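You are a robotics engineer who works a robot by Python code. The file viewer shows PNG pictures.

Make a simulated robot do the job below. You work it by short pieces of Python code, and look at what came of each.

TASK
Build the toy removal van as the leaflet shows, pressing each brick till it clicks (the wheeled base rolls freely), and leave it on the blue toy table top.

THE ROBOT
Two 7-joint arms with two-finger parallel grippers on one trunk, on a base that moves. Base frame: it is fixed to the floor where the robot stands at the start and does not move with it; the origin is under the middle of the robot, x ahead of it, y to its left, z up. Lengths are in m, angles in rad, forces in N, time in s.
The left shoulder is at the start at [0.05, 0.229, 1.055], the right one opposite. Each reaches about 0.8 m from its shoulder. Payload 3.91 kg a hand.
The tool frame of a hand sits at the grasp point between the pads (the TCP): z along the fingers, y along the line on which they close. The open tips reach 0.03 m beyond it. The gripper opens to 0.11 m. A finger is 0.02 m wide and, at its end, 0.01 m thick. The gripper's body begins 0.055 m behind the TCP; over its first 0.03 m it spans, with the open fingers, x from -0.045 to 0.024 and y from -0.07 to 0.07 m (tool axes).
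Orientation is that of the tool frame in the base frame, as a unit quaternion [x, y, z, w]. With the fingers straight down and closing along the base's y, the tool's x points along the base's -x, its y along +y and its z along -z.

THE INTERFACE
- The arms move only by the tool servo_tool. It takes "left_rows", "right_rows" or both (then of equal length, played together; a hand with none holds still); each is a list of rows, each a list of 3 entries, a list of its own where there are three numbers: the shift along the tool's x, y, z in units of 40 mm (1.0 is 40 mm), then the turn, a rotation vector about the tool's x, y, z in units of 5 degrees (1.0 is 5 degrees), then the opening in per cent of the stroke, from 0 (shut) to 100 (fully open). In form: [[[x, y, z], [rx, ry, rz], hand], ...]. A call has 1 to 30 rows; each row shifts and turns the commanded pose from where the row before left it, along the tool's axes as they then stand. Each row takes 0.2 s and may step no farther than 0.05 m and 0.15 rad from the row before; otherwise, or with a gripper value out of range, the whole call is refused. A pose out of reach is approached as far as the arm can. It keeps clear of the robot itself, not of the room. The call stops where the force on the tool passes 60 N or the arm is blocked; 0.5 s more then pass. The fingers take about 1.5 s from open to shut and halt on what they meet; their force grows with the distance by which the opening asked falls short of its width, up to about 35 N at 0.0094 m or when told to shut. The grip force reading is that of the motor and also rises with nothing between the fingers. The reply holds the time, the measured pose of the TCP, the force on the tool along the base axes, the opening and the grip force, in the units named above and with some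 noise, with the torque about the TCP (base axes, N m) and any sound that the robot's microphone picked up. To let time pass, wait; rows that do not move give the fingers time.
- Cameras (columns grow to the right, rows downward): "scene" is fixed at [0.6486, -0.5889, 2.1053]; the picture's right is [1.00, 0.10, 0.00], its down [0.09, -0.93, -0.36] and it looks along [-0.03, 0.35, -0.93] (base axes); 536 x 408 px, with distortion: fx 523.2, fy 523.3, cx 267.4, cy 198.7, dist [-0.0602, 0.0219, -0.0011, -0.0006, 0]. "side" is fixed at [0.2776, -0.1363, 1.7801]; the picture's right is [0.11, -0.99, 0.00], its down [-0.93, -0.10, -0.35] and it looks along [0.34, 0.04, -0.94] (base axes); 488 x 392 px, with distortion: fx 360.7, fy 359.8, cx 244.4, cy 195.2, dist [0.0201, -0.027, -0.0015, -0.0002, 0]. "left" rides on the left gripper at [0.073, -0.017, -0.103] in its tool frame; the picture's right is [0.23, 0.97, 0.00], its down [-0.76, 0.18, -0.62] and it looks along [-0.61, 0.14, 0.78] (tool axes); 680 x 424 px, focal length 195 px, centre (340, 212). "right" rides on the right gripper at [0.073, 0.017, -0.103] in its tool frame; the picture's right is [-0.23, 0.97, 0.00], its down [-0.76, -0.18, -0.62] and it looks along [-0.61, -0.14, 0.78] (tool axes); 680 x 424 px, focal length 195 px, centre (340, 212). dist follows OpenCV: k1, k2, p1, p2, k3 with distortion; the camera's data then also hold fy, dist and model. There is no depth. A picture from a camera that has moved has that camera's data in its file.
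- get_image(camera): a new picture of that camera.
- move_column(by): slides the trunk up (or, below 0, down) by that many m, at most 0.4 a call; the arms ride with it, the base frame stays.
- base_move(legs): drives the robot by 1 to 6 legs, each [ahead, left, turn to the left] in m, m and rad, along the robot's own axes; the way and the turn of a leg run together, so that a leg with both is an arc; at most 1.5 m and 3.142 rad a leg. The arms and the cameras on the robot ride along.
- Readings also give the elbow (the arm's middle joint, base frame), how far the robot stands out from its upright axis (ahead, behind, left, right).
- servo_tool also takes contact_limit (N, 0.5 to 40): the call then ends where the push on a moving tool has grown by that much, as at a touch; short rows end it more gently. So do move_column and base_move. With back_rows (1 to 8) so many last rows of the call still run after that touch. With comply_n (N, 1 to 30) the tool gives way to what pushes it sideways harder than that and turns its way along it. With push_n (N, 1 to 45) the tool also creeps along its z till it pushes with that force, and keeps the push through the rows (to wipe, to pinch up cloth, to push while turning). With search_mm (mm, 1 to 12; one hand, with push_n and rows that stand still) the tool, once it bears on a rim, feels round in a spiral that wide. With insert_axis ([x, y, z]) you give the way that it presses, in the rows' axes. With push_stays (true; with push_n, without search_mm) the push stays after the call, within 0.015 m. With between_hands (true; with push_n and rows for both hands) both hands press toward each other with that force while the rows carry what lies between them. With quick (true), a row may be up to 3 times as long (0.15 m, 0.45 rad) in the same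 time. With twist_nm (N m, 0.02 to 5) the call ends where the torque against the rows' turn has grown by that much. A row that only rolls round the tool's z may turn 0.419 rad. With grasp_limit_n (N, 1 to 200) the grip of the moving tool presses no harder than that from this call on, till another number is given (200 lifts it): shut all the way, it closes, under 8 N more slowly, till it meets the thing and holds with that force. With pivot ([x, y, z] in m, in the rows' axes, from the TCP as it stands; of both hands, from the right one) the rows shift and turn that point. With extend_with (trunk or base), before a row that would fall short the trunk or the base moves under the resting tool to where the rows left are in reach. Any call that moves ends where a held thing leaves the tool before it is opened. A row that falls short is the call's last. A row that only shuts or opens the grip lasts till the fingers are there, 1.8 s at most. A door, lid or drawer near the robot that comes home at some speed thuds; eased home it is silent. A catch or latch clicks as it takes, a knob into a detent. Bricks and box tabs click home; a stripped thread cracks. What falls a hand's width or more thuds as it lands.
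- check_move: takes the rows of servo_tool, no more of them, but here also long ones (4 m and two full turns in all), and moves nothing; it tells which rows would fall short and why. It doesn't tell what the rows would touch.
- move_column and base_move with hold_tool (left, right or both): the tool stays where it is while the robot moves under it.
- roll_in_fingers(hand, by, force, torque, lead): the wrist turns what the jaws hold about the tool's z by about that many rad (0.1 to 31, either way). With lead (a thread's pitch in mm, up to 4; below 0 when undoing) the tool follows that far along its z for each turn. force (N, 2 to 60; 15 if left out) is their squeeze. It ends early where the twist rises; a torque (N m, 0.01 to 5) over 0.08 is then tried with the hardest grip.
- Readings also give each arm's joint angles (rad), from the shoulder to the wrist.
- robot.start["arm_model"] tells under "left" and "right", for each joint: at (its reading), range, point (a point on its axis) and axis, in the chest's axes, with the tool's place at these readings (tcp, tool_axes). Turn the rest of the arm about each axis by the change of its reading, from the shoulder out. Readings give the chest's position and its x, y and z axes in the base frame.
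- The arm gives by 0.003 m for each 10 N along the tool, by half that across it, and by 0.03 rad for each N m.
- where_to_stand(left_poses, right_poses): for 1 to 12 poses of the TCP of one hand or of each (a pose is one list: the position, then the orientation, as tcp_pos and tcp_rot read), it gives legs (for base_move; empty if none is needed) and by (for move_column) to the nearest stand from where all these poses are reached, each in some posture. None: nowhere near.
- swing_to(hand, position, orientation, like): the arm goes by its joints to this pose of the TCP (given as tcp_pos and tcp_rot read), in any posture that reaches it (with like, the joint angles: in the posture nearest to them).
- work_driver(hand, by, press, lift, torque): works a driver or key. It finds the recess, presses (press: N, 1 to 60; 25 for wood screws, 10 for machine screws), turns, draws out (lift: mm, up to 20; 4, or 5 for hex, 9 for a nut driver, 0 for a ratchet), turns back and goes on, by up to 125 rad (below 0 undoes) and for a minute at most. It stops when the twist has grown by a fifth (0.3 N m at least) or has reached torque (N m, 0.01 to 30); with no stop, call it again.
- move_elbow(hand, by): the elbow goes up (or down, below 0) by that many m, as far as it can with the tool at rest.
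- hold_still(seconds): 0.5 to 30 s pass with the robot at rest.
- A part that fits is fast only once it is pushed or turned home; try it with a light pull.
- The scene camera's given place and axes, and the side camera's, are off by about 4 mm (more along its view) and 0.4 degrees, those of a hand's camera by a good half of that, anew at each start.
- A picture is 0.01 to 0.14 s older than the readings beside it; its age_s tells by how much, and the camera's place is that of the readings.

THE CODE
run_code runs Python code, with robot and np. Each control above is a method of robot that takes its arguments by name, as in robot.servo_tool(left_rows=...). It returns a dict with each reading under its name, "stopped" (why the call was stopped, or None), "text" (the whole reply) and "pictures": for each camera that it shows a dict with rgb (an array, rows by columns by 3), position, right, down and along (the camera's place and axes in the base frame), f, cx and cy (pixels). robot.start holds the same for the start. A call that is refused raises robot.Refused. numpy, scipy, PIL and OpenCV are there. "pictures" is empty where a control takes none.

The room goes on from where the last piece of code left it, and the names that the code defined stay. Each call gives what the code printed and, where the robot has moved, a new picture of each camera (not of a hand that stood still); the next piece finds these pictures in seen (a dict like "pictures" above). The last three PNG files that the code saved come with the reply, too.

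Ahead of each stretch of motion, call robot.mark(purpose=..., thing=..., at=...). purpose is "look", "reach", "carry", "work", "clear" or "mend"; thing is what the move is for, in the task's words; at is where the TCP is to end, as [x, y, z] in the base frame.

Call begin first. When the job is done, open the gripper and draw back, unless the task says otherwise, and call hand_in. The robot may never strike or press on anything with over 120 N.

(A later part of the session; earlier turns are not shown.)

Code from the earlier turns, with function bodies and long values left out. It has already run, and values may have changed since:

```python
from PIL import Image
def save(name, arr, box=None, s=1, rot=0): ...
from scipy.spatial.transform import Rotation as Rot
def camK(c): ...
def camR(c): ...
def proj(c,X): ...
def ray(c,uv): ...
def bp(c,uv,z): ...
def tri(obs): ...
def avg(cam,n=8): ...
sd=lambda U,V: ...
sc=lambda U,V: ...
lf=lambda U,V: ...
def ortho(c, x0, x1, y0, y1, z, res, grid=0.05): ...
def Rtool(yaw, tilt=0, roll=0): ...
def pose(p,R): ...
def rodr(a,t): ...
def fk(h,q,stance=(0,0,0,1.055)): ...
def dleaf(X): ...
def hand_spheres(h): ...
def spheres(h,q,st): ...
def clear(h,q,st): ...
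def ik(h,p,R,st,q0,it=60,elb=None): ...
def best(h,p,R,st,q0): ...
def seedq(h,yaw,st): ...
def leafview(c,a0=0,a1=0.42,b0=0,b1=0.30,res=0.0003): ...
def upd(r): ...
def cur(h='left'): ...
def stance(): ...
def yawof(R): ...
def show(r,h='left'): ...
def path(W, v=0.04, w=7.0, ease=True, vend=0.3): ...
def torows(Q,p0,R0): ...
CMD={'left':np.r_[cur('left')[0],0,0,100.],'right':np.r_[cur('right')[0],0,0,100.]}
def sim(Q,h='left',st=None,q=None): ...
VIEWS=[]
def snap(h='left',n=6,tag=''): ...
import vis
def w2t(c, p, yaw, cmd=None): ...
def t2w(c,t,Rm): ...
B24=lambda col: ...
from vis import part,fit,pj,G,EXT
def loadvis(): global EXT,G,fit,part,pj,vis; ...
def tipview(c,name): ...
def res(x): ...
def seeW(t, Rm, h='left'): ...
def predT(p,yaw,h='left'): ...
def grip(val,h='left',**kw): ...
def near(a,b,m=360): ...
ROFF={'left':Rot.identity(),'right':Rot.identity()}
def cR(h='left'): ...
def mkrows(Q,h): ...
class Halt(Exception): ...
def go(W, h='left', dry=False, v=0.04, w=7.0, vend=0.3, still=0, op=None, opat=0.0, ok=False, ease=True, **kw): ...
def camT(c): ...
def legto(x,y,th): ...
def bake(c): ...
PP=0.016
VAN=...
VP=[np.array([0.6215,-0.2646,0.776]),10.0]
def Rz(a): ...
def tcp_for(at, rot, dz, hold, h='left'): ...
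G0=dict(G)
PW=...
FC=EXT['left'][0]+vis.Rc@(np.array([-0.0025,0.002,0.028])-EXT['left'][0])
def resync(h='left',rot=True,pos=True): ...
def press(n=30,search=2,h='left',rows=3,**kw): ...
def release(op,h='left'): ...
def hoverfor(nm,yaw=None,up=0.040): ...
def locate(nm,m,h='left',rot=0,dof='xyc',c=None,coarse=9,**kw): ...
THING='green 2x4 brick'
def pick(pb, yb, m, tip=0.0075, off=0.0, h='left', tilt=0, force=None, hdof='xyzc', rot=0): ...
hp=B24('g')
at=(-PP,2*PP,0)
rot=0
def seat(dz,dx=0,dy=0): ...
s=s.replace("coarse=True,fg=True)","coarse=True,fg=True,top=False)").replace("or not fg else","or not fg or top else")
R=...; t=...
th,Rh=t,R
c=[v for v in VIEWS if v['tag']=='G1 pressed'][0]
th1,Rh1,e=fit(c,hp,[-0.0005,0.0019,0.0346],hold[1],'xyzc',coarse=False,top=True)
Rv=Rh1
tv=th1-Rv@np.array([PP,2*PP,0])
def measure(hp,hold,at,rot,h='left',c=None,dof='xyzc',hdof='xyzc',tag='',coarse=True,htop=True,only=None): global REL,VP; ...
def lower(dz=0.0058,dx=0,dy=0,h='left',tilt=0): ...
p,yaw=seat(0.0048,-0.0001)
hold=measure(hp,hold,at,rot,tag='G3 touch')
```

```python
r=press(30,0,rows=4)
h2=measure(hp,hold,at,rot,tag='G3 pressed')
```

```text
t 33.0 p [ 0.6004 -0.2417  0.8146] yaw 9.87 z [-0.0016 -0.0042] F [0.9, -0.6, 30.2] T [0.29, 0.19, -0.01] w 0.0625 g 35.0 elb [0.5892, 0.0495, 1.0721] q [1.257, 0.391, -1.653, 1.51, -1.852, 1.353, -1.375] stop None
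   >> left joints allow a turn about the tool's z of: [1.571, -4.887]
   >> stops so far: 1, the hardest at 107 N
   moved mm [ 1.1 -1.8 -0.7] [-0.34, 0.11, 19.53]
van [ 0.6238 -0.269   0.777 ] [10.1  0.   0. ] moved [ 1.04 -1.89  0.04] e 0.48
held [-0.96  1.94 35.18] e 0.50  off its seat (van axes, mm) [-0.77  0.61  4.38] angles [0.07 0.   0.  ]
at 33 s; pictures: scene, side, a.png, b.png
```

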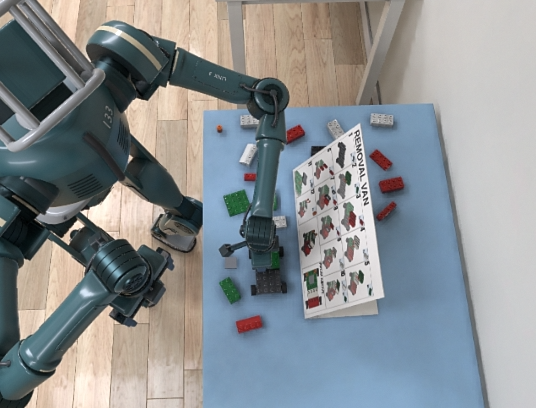

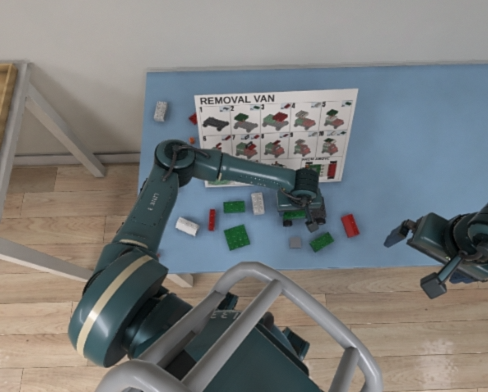

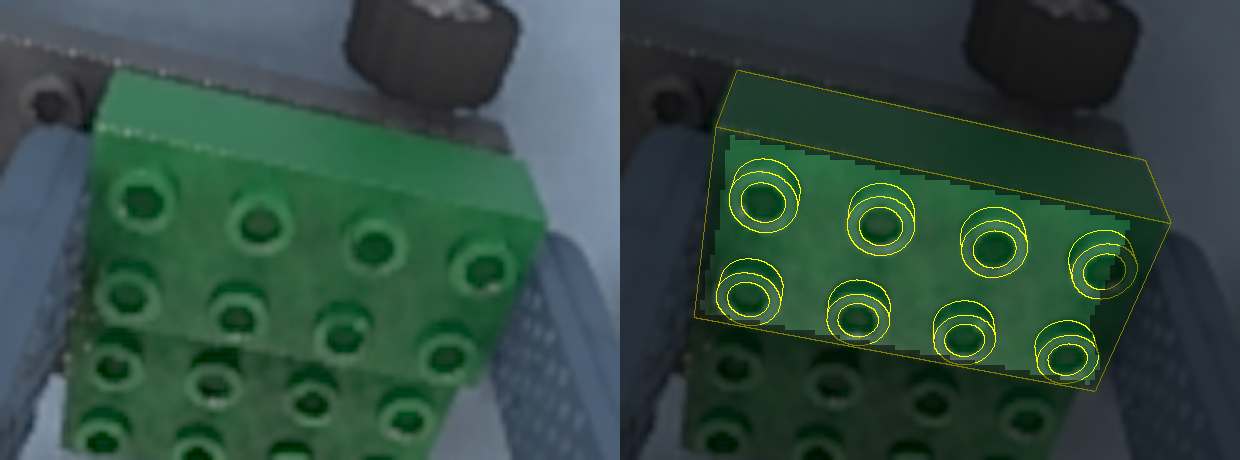

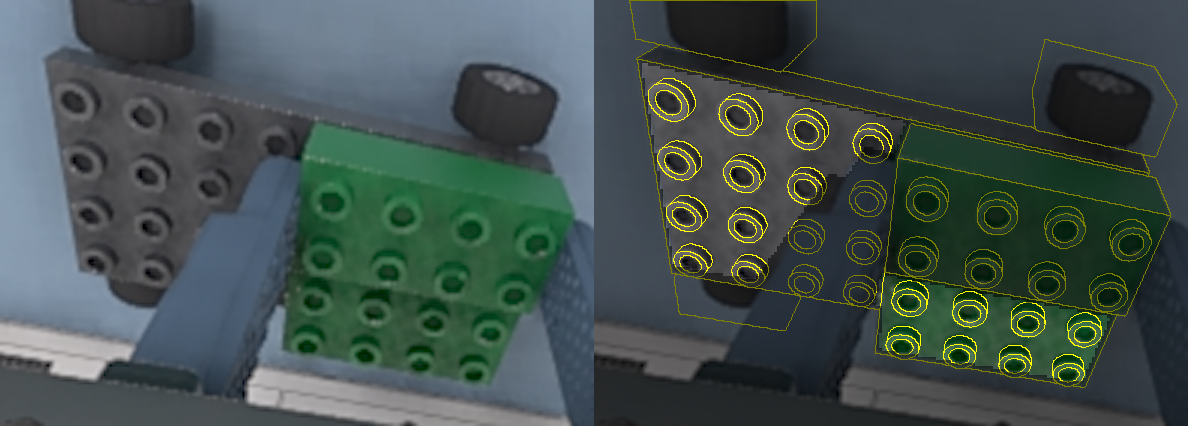

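```python
robot.mark(purpose='work',thing=THING,at=list(cur()[0]-[0,0,0.0044]))
r=press(30,1.5)
h2=measure(hp,hold,at,rot,tag='G3 pressed 2')
```

```text
t 49.5 p [ 0.6009 -0.2431  0.8112] yaw 10.78 z [ 0.0181 -0.0425] F [-1.0, -0.3, 7.2] T [0.16, -0.01, 0.02] w 0.0625 g 34.9 elb [0.5913, 0.0549, 1.0684] q [1.246, 0.414, -1.653, 1.546, -1.888, 1.314, -1.339] stop None
   >> left joints allow a turn about the tool's z of: [1.571, -4.887]
   >> the left tool went since the first touch: [-0.0001, -0.0007, -0.0031]
   >> stops so far: 1, the hardest at 107 N
   moved mm [ 0.5 -1.4 -3.4] [0.03, -0.01, 9.37]
van [ 0.6243 -0.2696  0.7746] [8.45 0.   0.  ] moved [ 0.49 -0.6  -2.48] e 0.73
held [-1.02  1.91 34.98] e 0.49  off its seat (van axes, mm) [-1.74 -0.7   3.65] angles [1.6 0.  0. ]
at 50 s; pictures: scene, left, side, a.png, b.png
```

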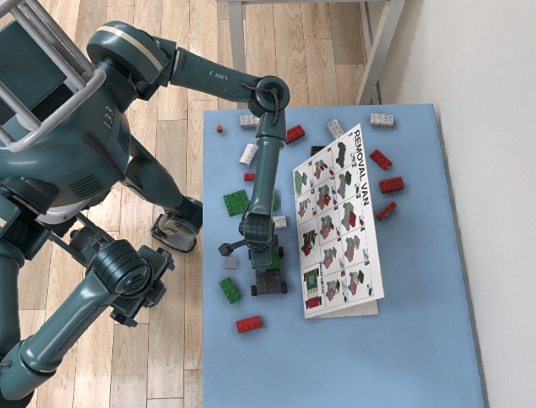

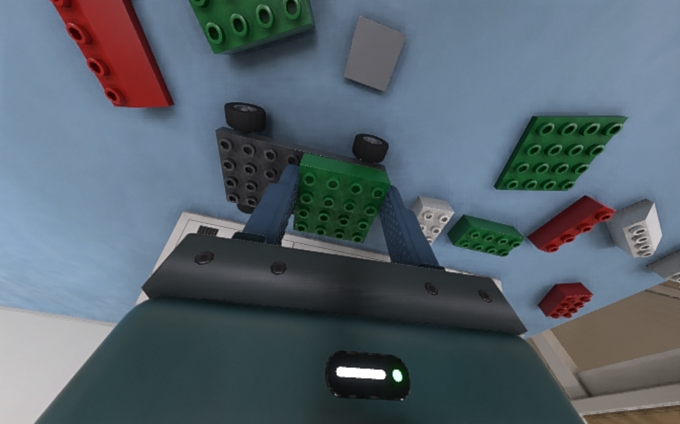

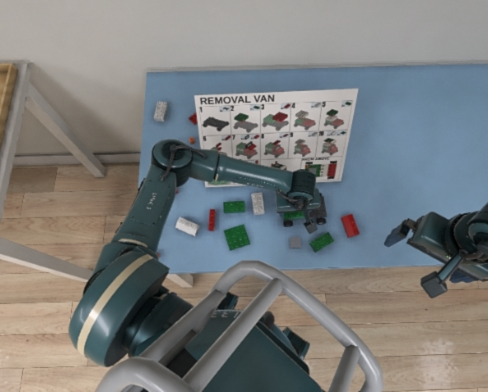

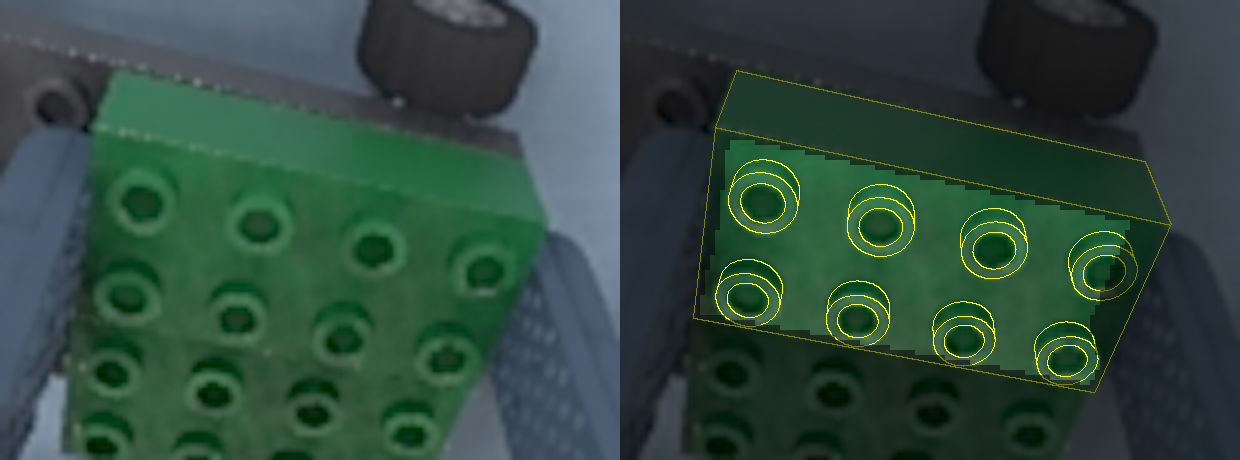

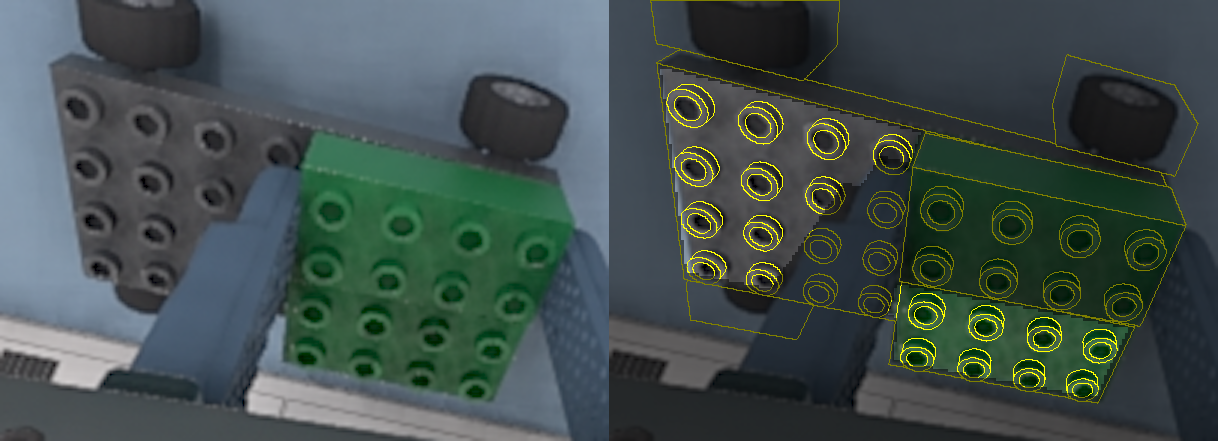

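```python
resync(pos=False)
c=VIEWS[-1]
h2=measure(hp,hold,at,rot,c=c,dof='xyzabc',hdof='xyzabc')
def corners(th,Rh,c=None,nx=2,ny=4,h='left'):
    tv,Rv=predT(*VP,h); tv,Rv,e=fit(c or VIEWS[-1],VAN,tv,Rv,'xyzabc',front=[(hp,th,Rh)],coarse=False,top=True)
    for sx in(-1,1):
        for sy in(-1,1):
            q=np.array([sx*nx*PP/2,sy*ny*PP/2,0]); print((sx,sy),np.round((Rv.T@(th+Rh@q-tv)-np.array(at)-Rz(rot).apply(q))*1000,2))
corners(*h2)
c0=[v for v in VIEWS if v['tag']=='G3 pressed'][0]
t_,R_,e=fit(c0,hp,*hold,'xyzabc',coarse=False,top=True); print('before',t_,Rot.from_matrix(hold[1].T@R_).as_rotvec(degrees=True),'now',Rot.from_matrix(hold[1].T@h2[1]).as_rotvec(degrees=True))
corners(t_,R_,c0)
rr=avg('right',6); save('c.png',rr['rgb'],(380,60,540,180),8)
```

```text
van [ 0.6244 -0.2701  0.7756] [10.15  0.09  0.89] moved [ 0.09 -0.47  1.  ] e 0.83
held [-1.15  2.11 35.01] e 0.48  off its seat (van axes, mm) [-0.35 -1.03  2.07] angles [ 0.9  -0.85 -2.96]
(-1, -1) [ 0.4  -0.02  1.92]
(-1, 1) [ 0.52 -0.07 -0.6 ]
(1, -1) [ 0.4  -0.06  2.41]
(1, 1) [ 0.52 -0.11 -0.11]
before [-0.00119481  0.00194551  0.03527832] [-0.02233098 -0.40804927 -0.04523791] now [ 0.5196944  -0.22748371  0.08256751]
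(-1, -1) [-0.46 -0.27  5.22]
(-1, 1) [-0.96 -0.3   3.38]
(1, -1) [-0.46 -0.01  5.51]
(1, 1) [-0.96 -0.04  3.67]
at 50 s; pictures: a.png, b.png, c.png
```

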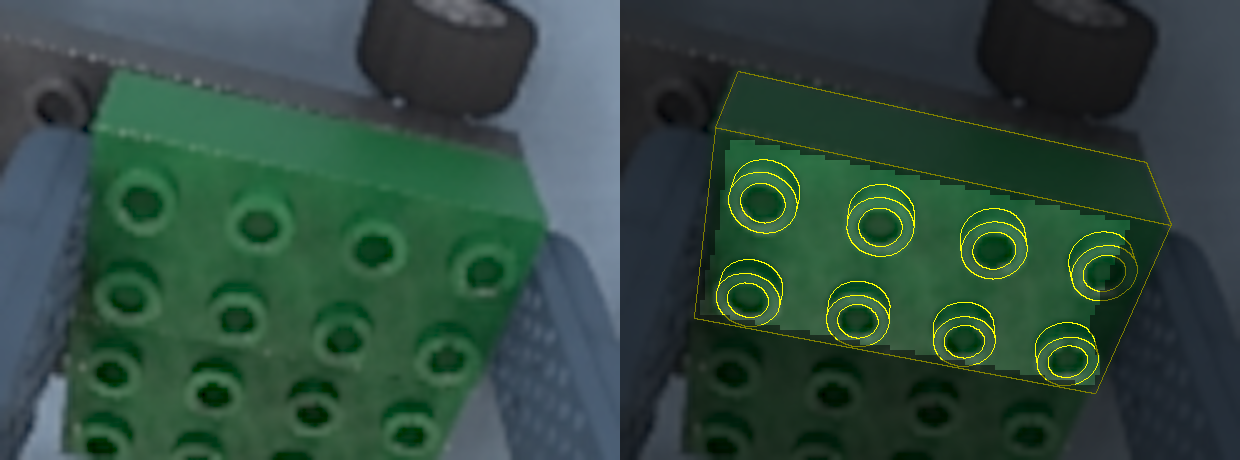

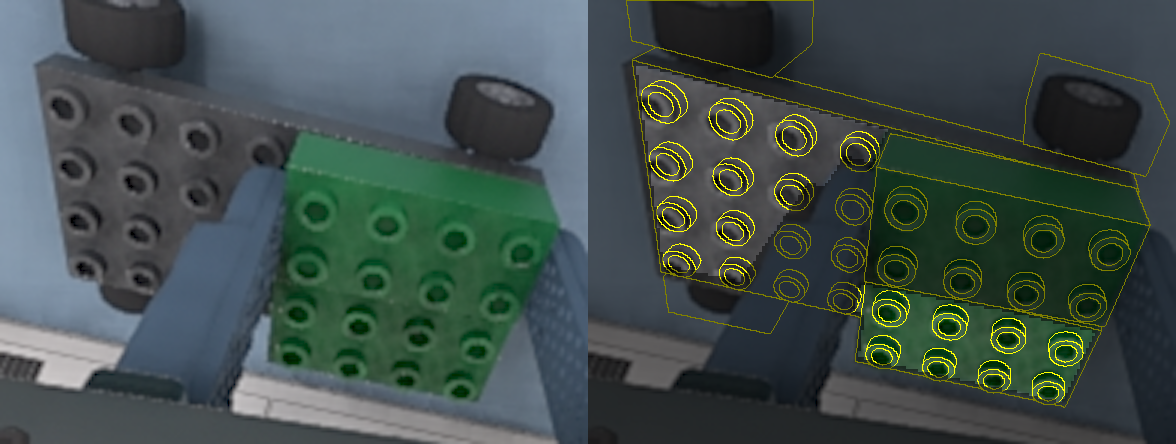

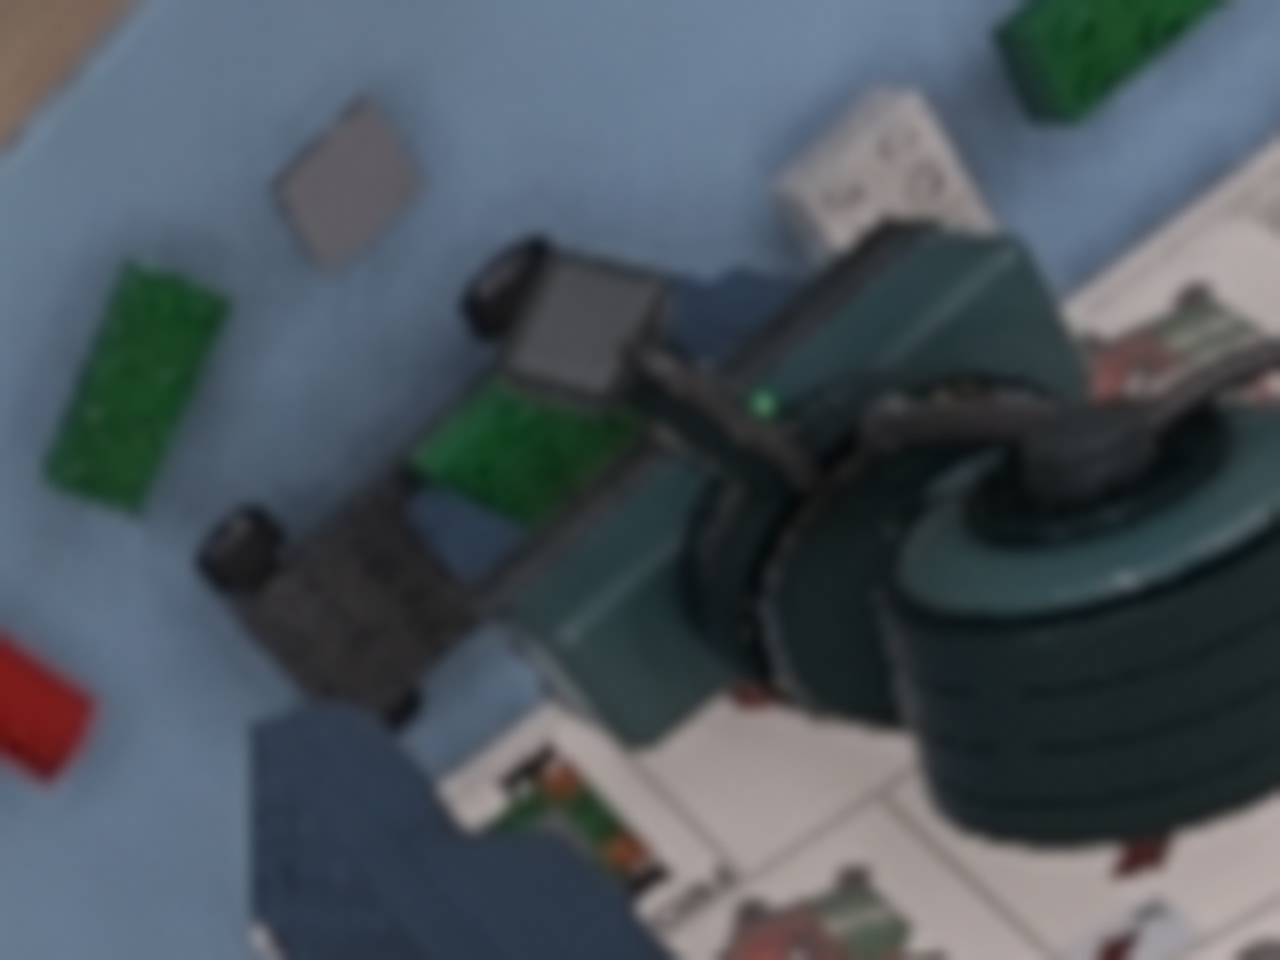

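```python
def level_press(n=30,h='left',k=4,piv=None,still=3):
    resync(h,pos=False)
    w=np.degrees((cR(h).inv()*Rtool(*CMD[h][3:5])).as_rotvec())/5/k
    rows=[[[0,0,0],[float(x) for x in w],float(CMD[h][5])]]*k+[[[0,0,0],[0,0,0],float(CMD[h][5])]]*still
    p0=cur(h)[0]
    r=upd(robot.servo_tool(**{h+'_rows':rows},push_n=n,pivot=[0,0,float(piv or hold[0][2])])); show(r,h)
    d=cur(h)[0]-p0; print('   moved mm',np.round(d*1000,2),r.get(h+'_mean force')); CMD[h][:3]+=d; resync(h,pos=False)
    return r
robot.mark(purpose='work',thing=THING,at=list(cur()[0]-[0,0,0.001]))
r=level_press(30)
h2=measure(hp,hold,at,rot,tag='G3 pressed 3')
```

```text
t 51.1 p [ 0.6018 -0.2483  0.8101] yaw 9.87 z [ 0.0087 -0.0073] F [-2.2, -0.6, 28.2] T [0.3, 0.24, 0.02] w 0.0625 g 35.3 elb [0.5877, 0.044, 1.0715] q [1.25, 0.375, -1.655, 1.489, -1.862, 1.344, -1.374] stop None
   >> left joints allow a turn about the tool's z of: [1.571, -4.887]
   >> heard: click
   >> stops so far: 1, the hardest at 107 N
   moved mm [ 0.9 -5.2 -1.1] [-2.33, -0.56, 28.66]
van [ 0.6246 -0.2752  0.7771] [10.03  0.    0.  ] moved [ 0.16 -5.12  1.56] e 0.44
held [-0.99  1.91 34.94] e 0.48  off its seat (van axes, mm) [ 0.05 -0.26  0.03] angles [-0.17 -0.42 -0.5 ]
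at 51 s; pictures: scene, left, side, a.png, b.png
```

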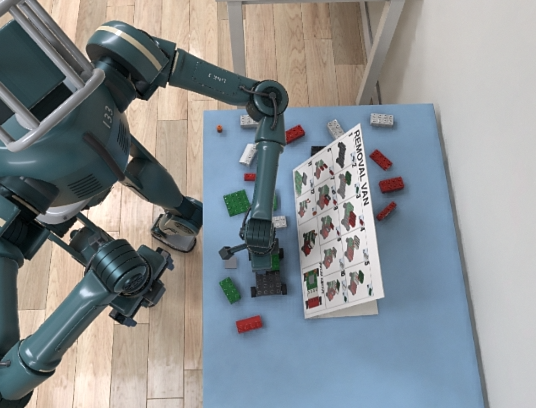

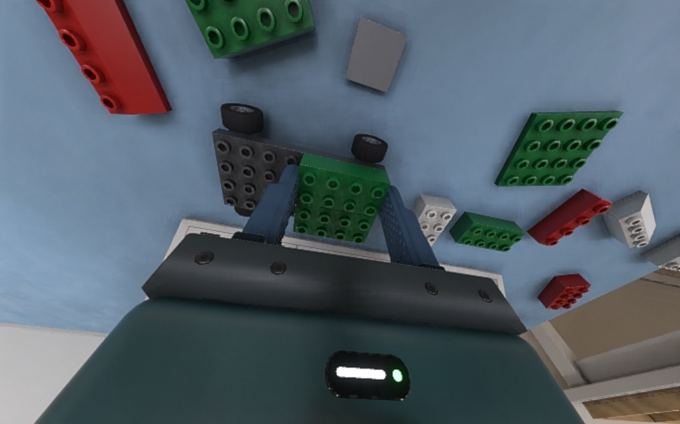

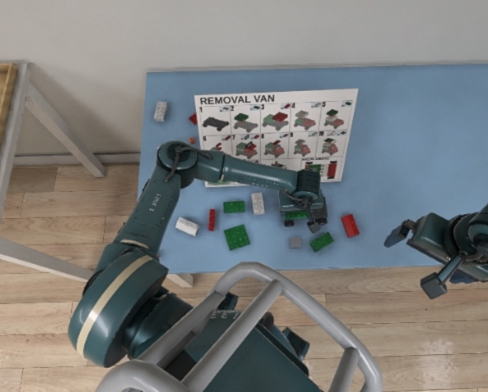

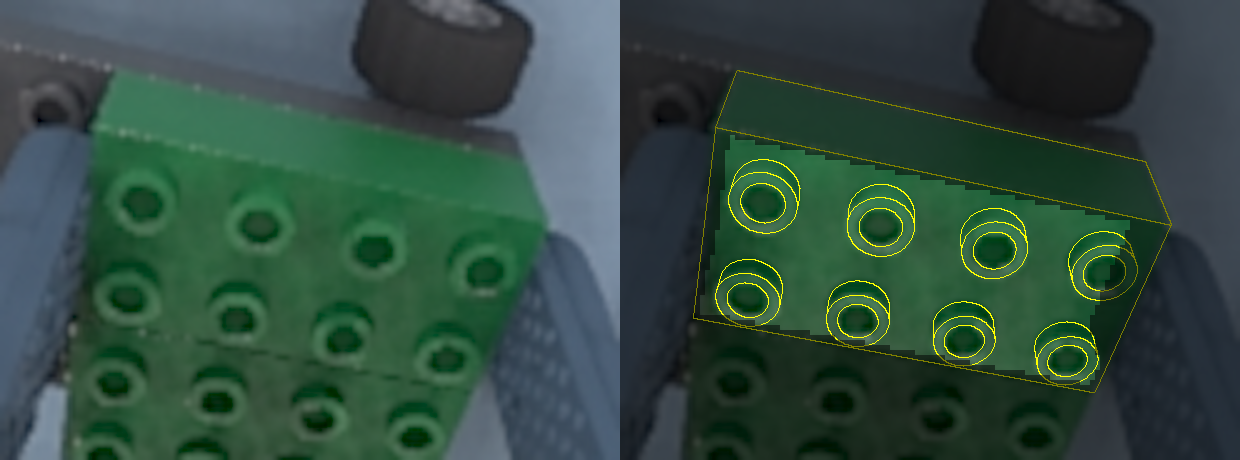

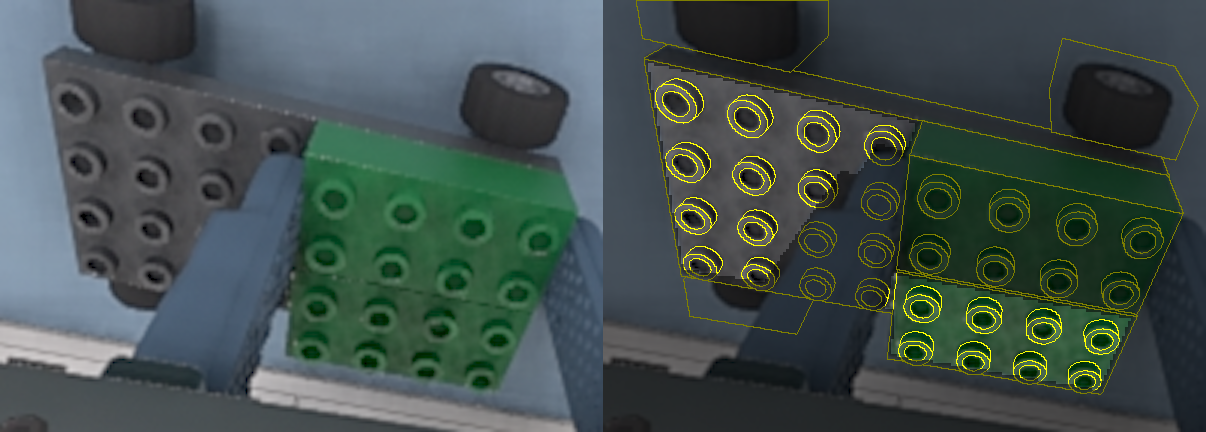

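```python
VAN.append(part('brick',2,4,1,'g',at,rot))
r=upd(robot.hold_still(seconds=0.5)); show(r); print(r.get('left_mean force'))
if abs(r['left_wrist_force'][2])<6:
    resync(pos=False)
    release(68)
    resync(pos=False)
    PW['R1']=(0.656,0.139,125.6)
    p,yaw=hoverfor('R1'); p0=CMD['left'][:3]; print(p)
    W=[(*(p0+[0,0,0.03]),CMD['left'][3]),(0.575,-0.14,0.865,45),(0.60,0.06,0.86,105),(p[0],p[1],p[2]+0.015,yaw),(*p,yaw)]
    go(W,dry=True)
```

```text
t 51.6 p [ 0.6018 -0.2483  0.8101] yaw 9.87 z [ 0.0087 -0.0073] F [-1.8, -0.2, 28.9] T [0.28, 0.23, 0.01] w 0.0625 g 34.9 elb [0.5877, 0.044, 1.0715] q [1.25, 0.375, -1.655, 1.489, -1.862, 1.344, -1.374] stop None
   >> stops so far: 1, the hardest at 107 N
[-2.22, -0.1, 28.2]
at 52 s; pictures: scene, side
```

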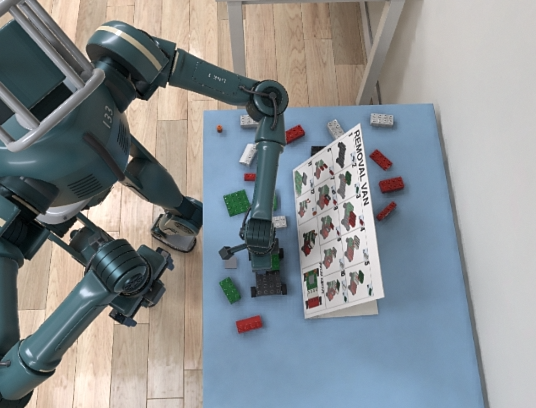

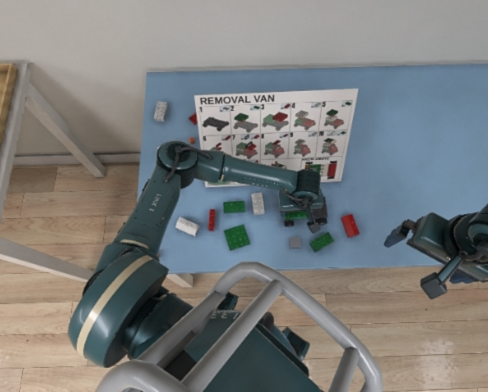

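```python
def ease(h='left'):
    r=press(1,0,h,rows=3); resync(h,pos=False); return r
robot.mark(purpose='clear',thing=THING,at=list(cur()[0]))
r=ease()
if abs(r['left_wrist_force'][2])<6:
    release(68)
    resync(pos=False)
    PW['R1']=(0.656,0.139,125.6)
    p,yaw=hoverfor('R1'); p0=CMD['left'][:3]; print(p)
    W=[(*(p0+[0,0,0.03]),CMD['left'][3]),(0.575,-0.14,0.865,45),(0.60,0.06,0.86,105),(p[0],p[1],p[2]+0.015,yaw),(*p,yaw)]
    go(W,dry=True)
    measure(None,None,at,rot,tag='after G3')
```

```text
t 52.5 p [ 0.6015 -0.2429  0.8105] yaw 9.75 z [ 0.0087 -0.0073] F [-1.7, 0.3, 1.9] T [-0.09, 0.0, -0.04] w 0.0625 g 35.7 elb [0.5901, 0.0497, 1.0707] q [1.253, 0.387, -1.658, 1.51, -1.864, 1.344, -1.367] stop None
   >> left joints allow a turn about the tool's z of: [1.571, -4.887]
   >> stops so far: 1, the hardest at 107 N
   moved mm [-0.3  5.4  0.4] [-1.27, -0.19, 9.84]
t 53.1 p [ 0.6014 -0.2436  0.8103] yaw 9.76 z [ 0.0063 -0.0035] F [-0.5, 0.5, -0.8] T [0.04, -0.01, 0.0] w 0.0744 g 0.0 elb [0.5901, 0.0497, 1.0707] q [1.253, 0.387, -1.658, 1.508, -1.864, 1.347, -1.368] stop None
   >> left joints allow a turn about the tool's z of: [1.571, -4.887]
   >> stops so far: 1, the hardest at 107 N
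[0.65854806 0.13887661 0.81152389]
20 rows; model (np.float64(0.038), 20, np.float64(0.0), array([ 1.09,  1.44, -1.59,  1.82, -1.77,  1.11, -0.08]))
every row is in reach
van [ 0.6239 -0.2707  0.7778] [9.91 0.   0.  ] moved [-0.73  4.57  0.73] e 0.50
at 53 s; pictures: scene, left, side, b.png
```

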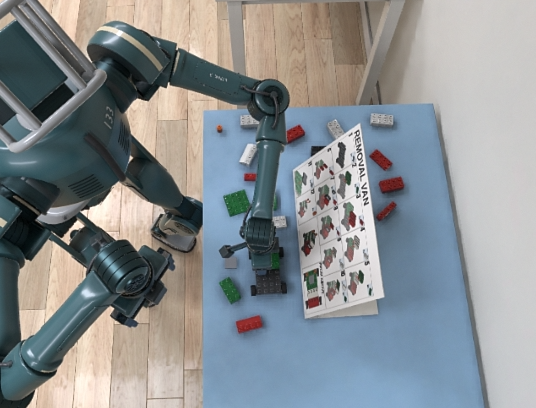

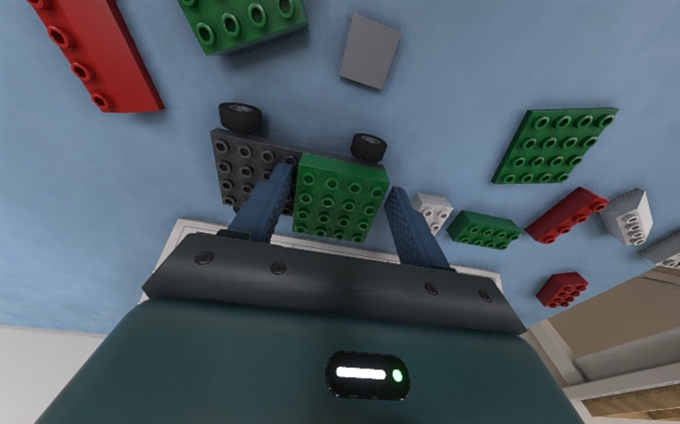

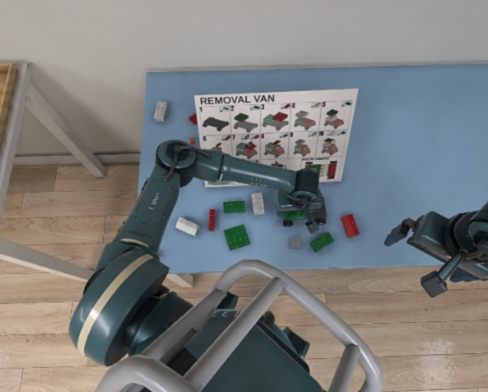

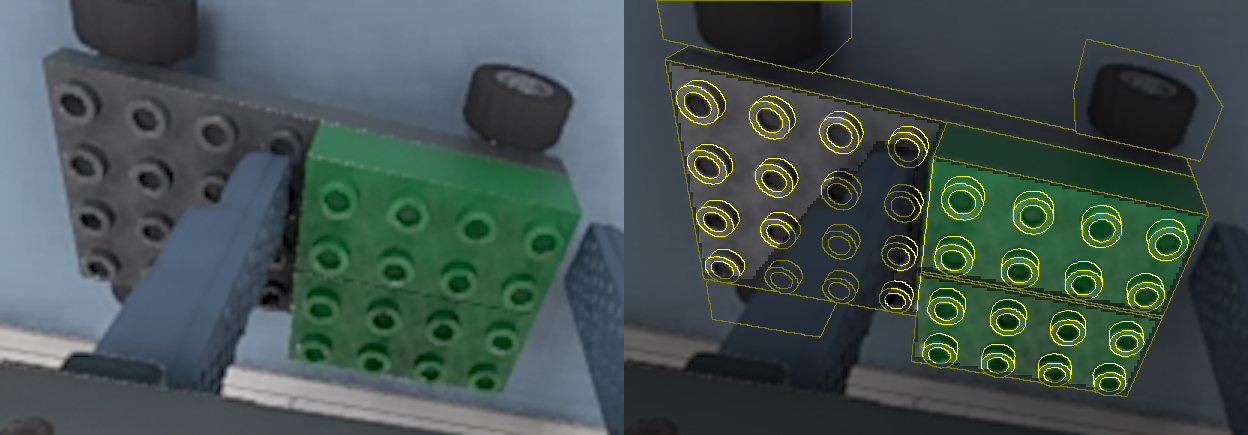

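```python
THING='red 2x4 brick'
robot.mark(purpose='reach',thing=THING,at=list(p))
go(W,v=0.035,op=74,opat=0.3)
pb,yb=locate('R1',B24('r'))
Image.fromarray(leafview(VIEWS[-1])).save('b.png')
```

```text
t 57.5 p [0.657  0.137  0.8096] yaw 125.49 z [-0.0027 -0.0053] F [-1.0, 0.1, -0.5] T [-0.04, 0.0, 0.01] w 0.0814 g 0.1 elb [0.4725, 0.3316, 1.1331] q [1.023, 1.436, -1.517, 1.833, -1.778, 1.122, -0.075] stop None
   >> left joints allow a turn about the tool's z of: [2.793, -2.967]
   >> stops so far: 1, the hardest at 107 N
   err mm [-1.55 -1.88 -1.92] rot [-0.31  0.16 -0.11]
R1 at [0.6547 0.1422 0.7443] yaw 125.53 e 0.58 free z [0.6551 0.1419 0.7453] gap 0.38
at 58 s; pictures: scene, left, side, a.png, b.png
```

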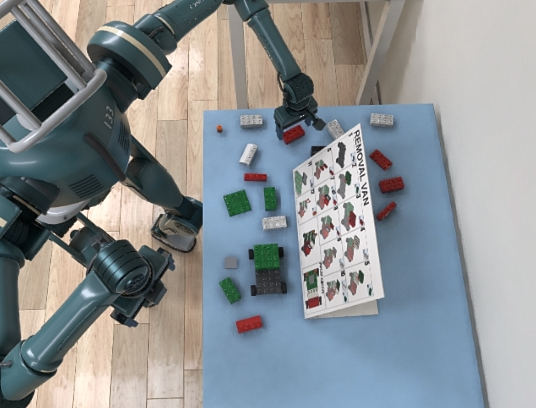

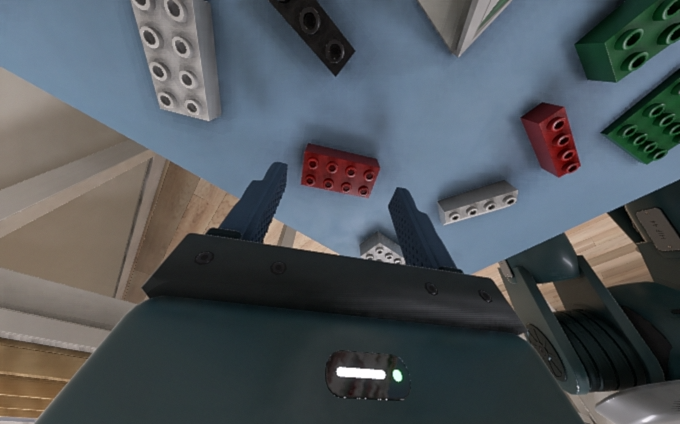

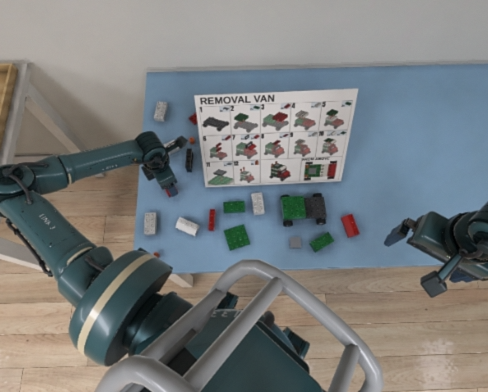

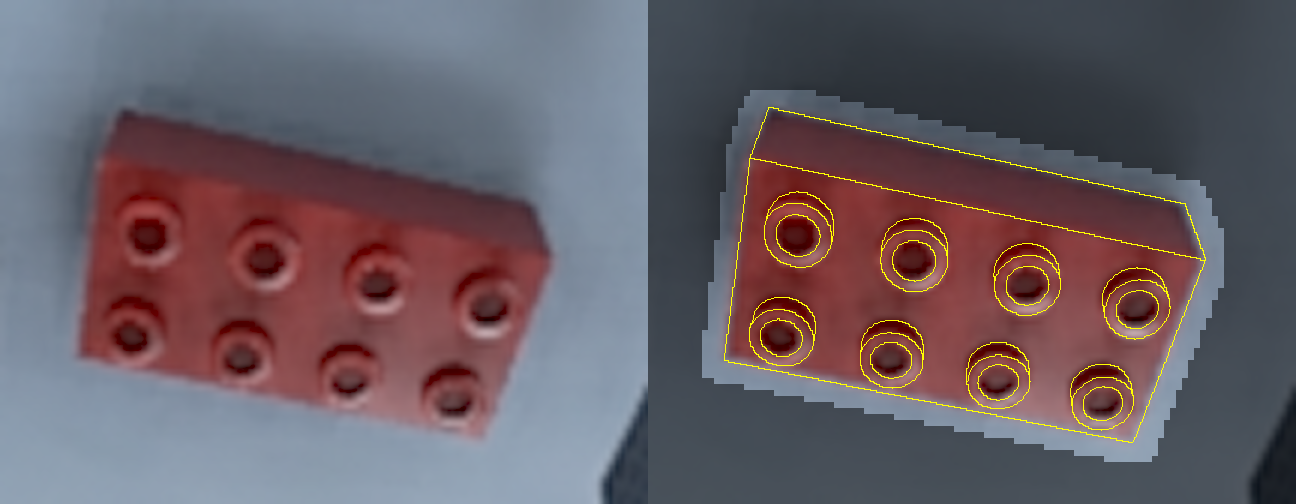

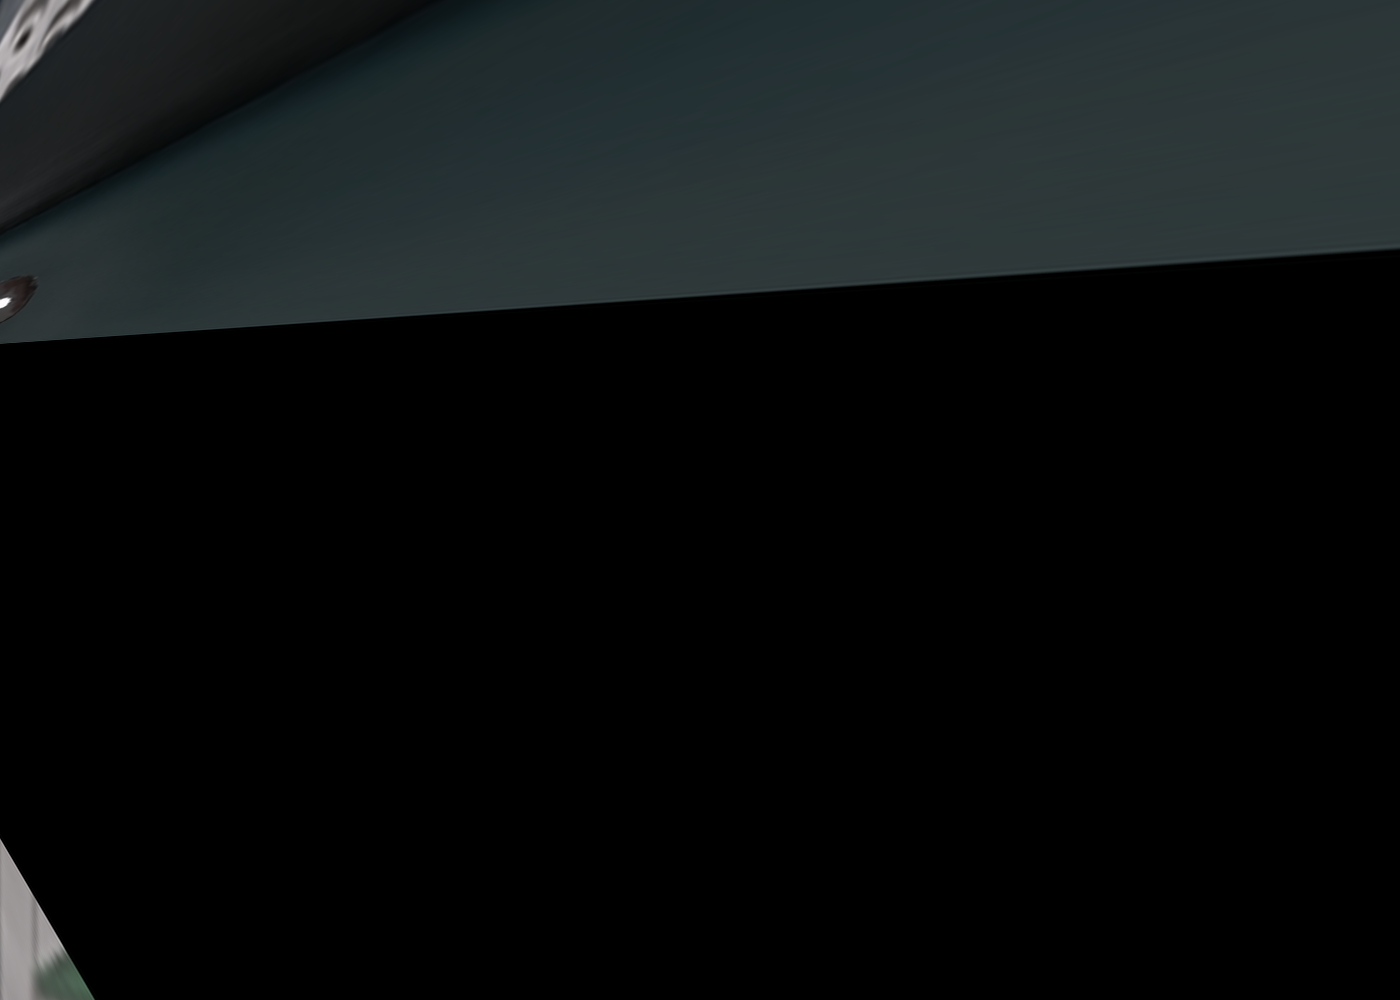

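```python
def resync(h='left',rot=True,pos=True,c=None):
    p,R=cur(h)
    if c is not None: R=Rot.concatenate([R,camT(c)[1]*Rot.from_matrix(vis.Rc) if h=='left' else camT(c)[1]]).mean()
    if pos: CMD[h][:3]=p
    if rot:
        CMD[h][3]=near(yawof(R),CMD[h][3]); ROFF[h]=R*Rtool(*CMD[h][3:5]).inv()
c=VIEWS[-1]; print(np.degrees(((camT(c)[1]*Rot.from_matrix(vis.Rc))*c['R'].inv()).as_rotvec()),np.degrees((camT(c)[1]*c['R'].inv()).as_rotvec()))
def camT(c):
    h=c['hand']; M=EXT[h][1]@vis.Rc if h=='left' else EXT[h][1]
    Rw=camR(c).T@M; return np.array(c['position'])-Rw@EXT[h][0],Rot.from_matrix(Rw)
def resync(h='left',rot=True,pos=True,c=None):
    p,R=cur(h)
    if c is not None: R=Rot.concatenate([R,camT(c)[1]]).mean()
    if pos: CMD[h][:3]=p
    if rot:
        CMD[h][3]=near(yawof(R),CMD[h][3]); ROFF[h]=R*Rtool(*CMD[h][3:5]).inv()
def pick(pb,yb,m,tip=0.0075,off=0.0,h='left',tilt=0,force=None,hdof='xyzc',rot=0,top=True):
    R=Rtool(yb,tilt); tgt=pb+[0,0,tip]+Rtool(yb).apply([off,0,0])-R.apply(FC)
    robot.mark(purpose='reach',thing=THING,at=list(tgt))
    mid=tgt-R.apply([0,0,0.65*(CMD[h][2]-tgt[2])])
    go([(*mid,yb,tilt),(*tgt,yb,tilt)],h,v=0.005,contact_limit=4,ease=False)
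    r=grip(0,h,**({'grasp_limit_n':force} if force else {}))
    c=snap(h,tag=THING+' gripped')
    t,Rm=predT(pb,yb+rot,h); t[1]=FC[1]
    t,Rm,e=fit(c,m,t,Rm,hdof,out='a.png',coarse=4,it=3)
    if top: t,Rm,e=fit(c,m,t,Rm,hdof,out='a.png',coarse=False,top=True)
    print('held',np.round(t*1000,2),np.round(seeW(t,Rm,h)[1],2),'e %.2f'%e)
    return t,Rm
resync(pos=False,c=c)
pb,yb=locate('R1',B24('r'),c=c)
hp=B24('r'); hold=pick(pb,yb,hp,tip=0.0065)
at=(0,-PP,0); rot=90
p,yaw=seat(0.014,0,-0.007); p0=CMD['left'][:3]; print(p,yaw)
W=[(p0[0],p0[1],p0[2]+0.025,CMD['left'][3]),(0.61,0.08,0.86,122),(0.595,-0.12,0.885,108),(*seat(0.04,0,-0.008)[0],yaw),(*p,yaw)]
Q=go(W,dry=True)
```

```text
[ 0.09474025  0.07340915 -0.10374155] [ 0.420648    0.30531336 -0.10589134]
R1 at [0.6547 0.1419 0.7446] yaw 125.25 e 0.58 free z [0.6549 0.1417 0.7452] gap 0.37
t 59.3 p [0.6578 0.1405 0.7785] yaw 125.38 z [0.001  0.0062] F [0.0, -0.4, 0.0] T [0.01, 0.0, -0.03] w 0.0814 g 0.1 elb [0.4777, 0.323, 1.1214] q [0.969, 1.396, -1.545, 1.777, -1.819, 1.044, -0.07] stop None
   >> left joints allow a turn about the tool's z of: [2.793, -2.967]
   >> stops so far: 1, the hardest at 107 N
   err mm [ 0.56 -1.28 -1.12] rot [ 0.36 -0.06  0.14]
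t 60.5 p [0.6576 0.1405 0.7786] yaw 125.38 z [0.0028 0.0053] F [0.4, -0.4, 0.3] T [0.0, -0.01, 0.0] w 0.0625 g 34.9 elb [0.4768, 0.3268, 1.1249] q [0.969, 1.396, -1.545, 1.777, -1.819, 1.044, -0.07] stop None
   >> left joints allow a turn about the tool's z of: [2.793, -2.967]
   >> stops so far: 1, the hardest at 107 N
held [-0.96  1.99 34.49] [125.34   0.     0.  ] e 0.67
[ 0.62994832 -0.29391878  0.82632616] 99.81791107575425
15 rows; model (np.float64(0.034), 0, np.float64(0.0), array([ 1.21,  0.22, -1.5 ,  1.22, -1.9 ,  1.45,  0.05]))
every row is in reach
at 61 s; pictures: scene, left, side, a.png
```

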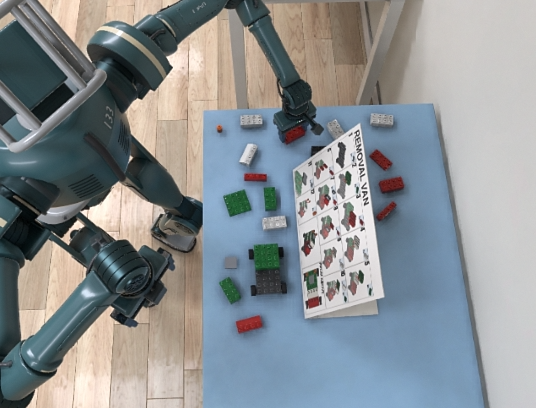

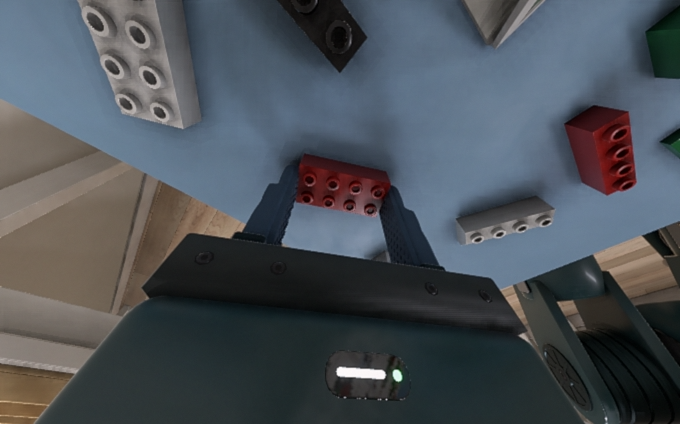

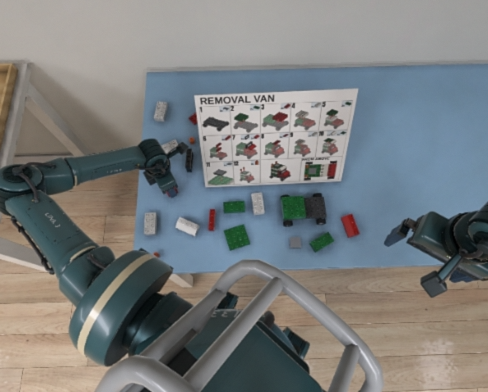

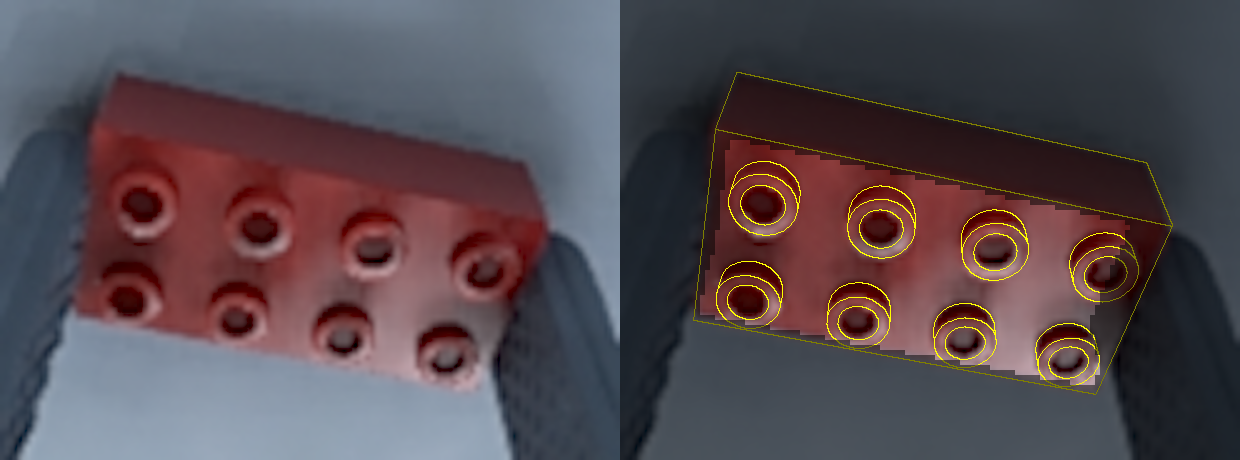

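```python
robot.mark(purpose='carry',thing=THING,at=list(p))
go(W,v=0.04)
hold=measure(hp,hold,at,rot,tag='R1 over van',coarse=9)
Image.fromarray(leafview(VIEWS[-1])).save('c.png')
```

```text
t 63.9 p [ 0.63   -0.2969  0.8236] yaw 99.98 z [0.0056 0.0005] F [-0.1, 0.5, 0.4] T [0.01, -0.02, 0.0] w 0.0625 g 35.5 elb [0.5762, -0.005, 1.0676] q [1.234, 0.208, -1.543, 1.215, -1.874, 1.419, 0.065] stop None
   >> left joints allow a turn about the tool's z of: [2.967, -3.316]
   >> stops so far: 1, the hardest at 107 N
   err mm [ 0.05 -2.98 -2.73] rot [ 0.03 -0.32  0.16]
van [ 0.6182 -0.27    0.7783] [9.54 0.   0.  ] moved [-5.61  0.67  0.51] e 0.57
held [-0.93  2.14 34.66] e 0.62  off its seat (van axes, mm) [ 5.43 -8.62 13.32] angles [0.41 0.   0.  ]
at 64 s; pictures: scene, left, side, a.png, b.png, c.png
```

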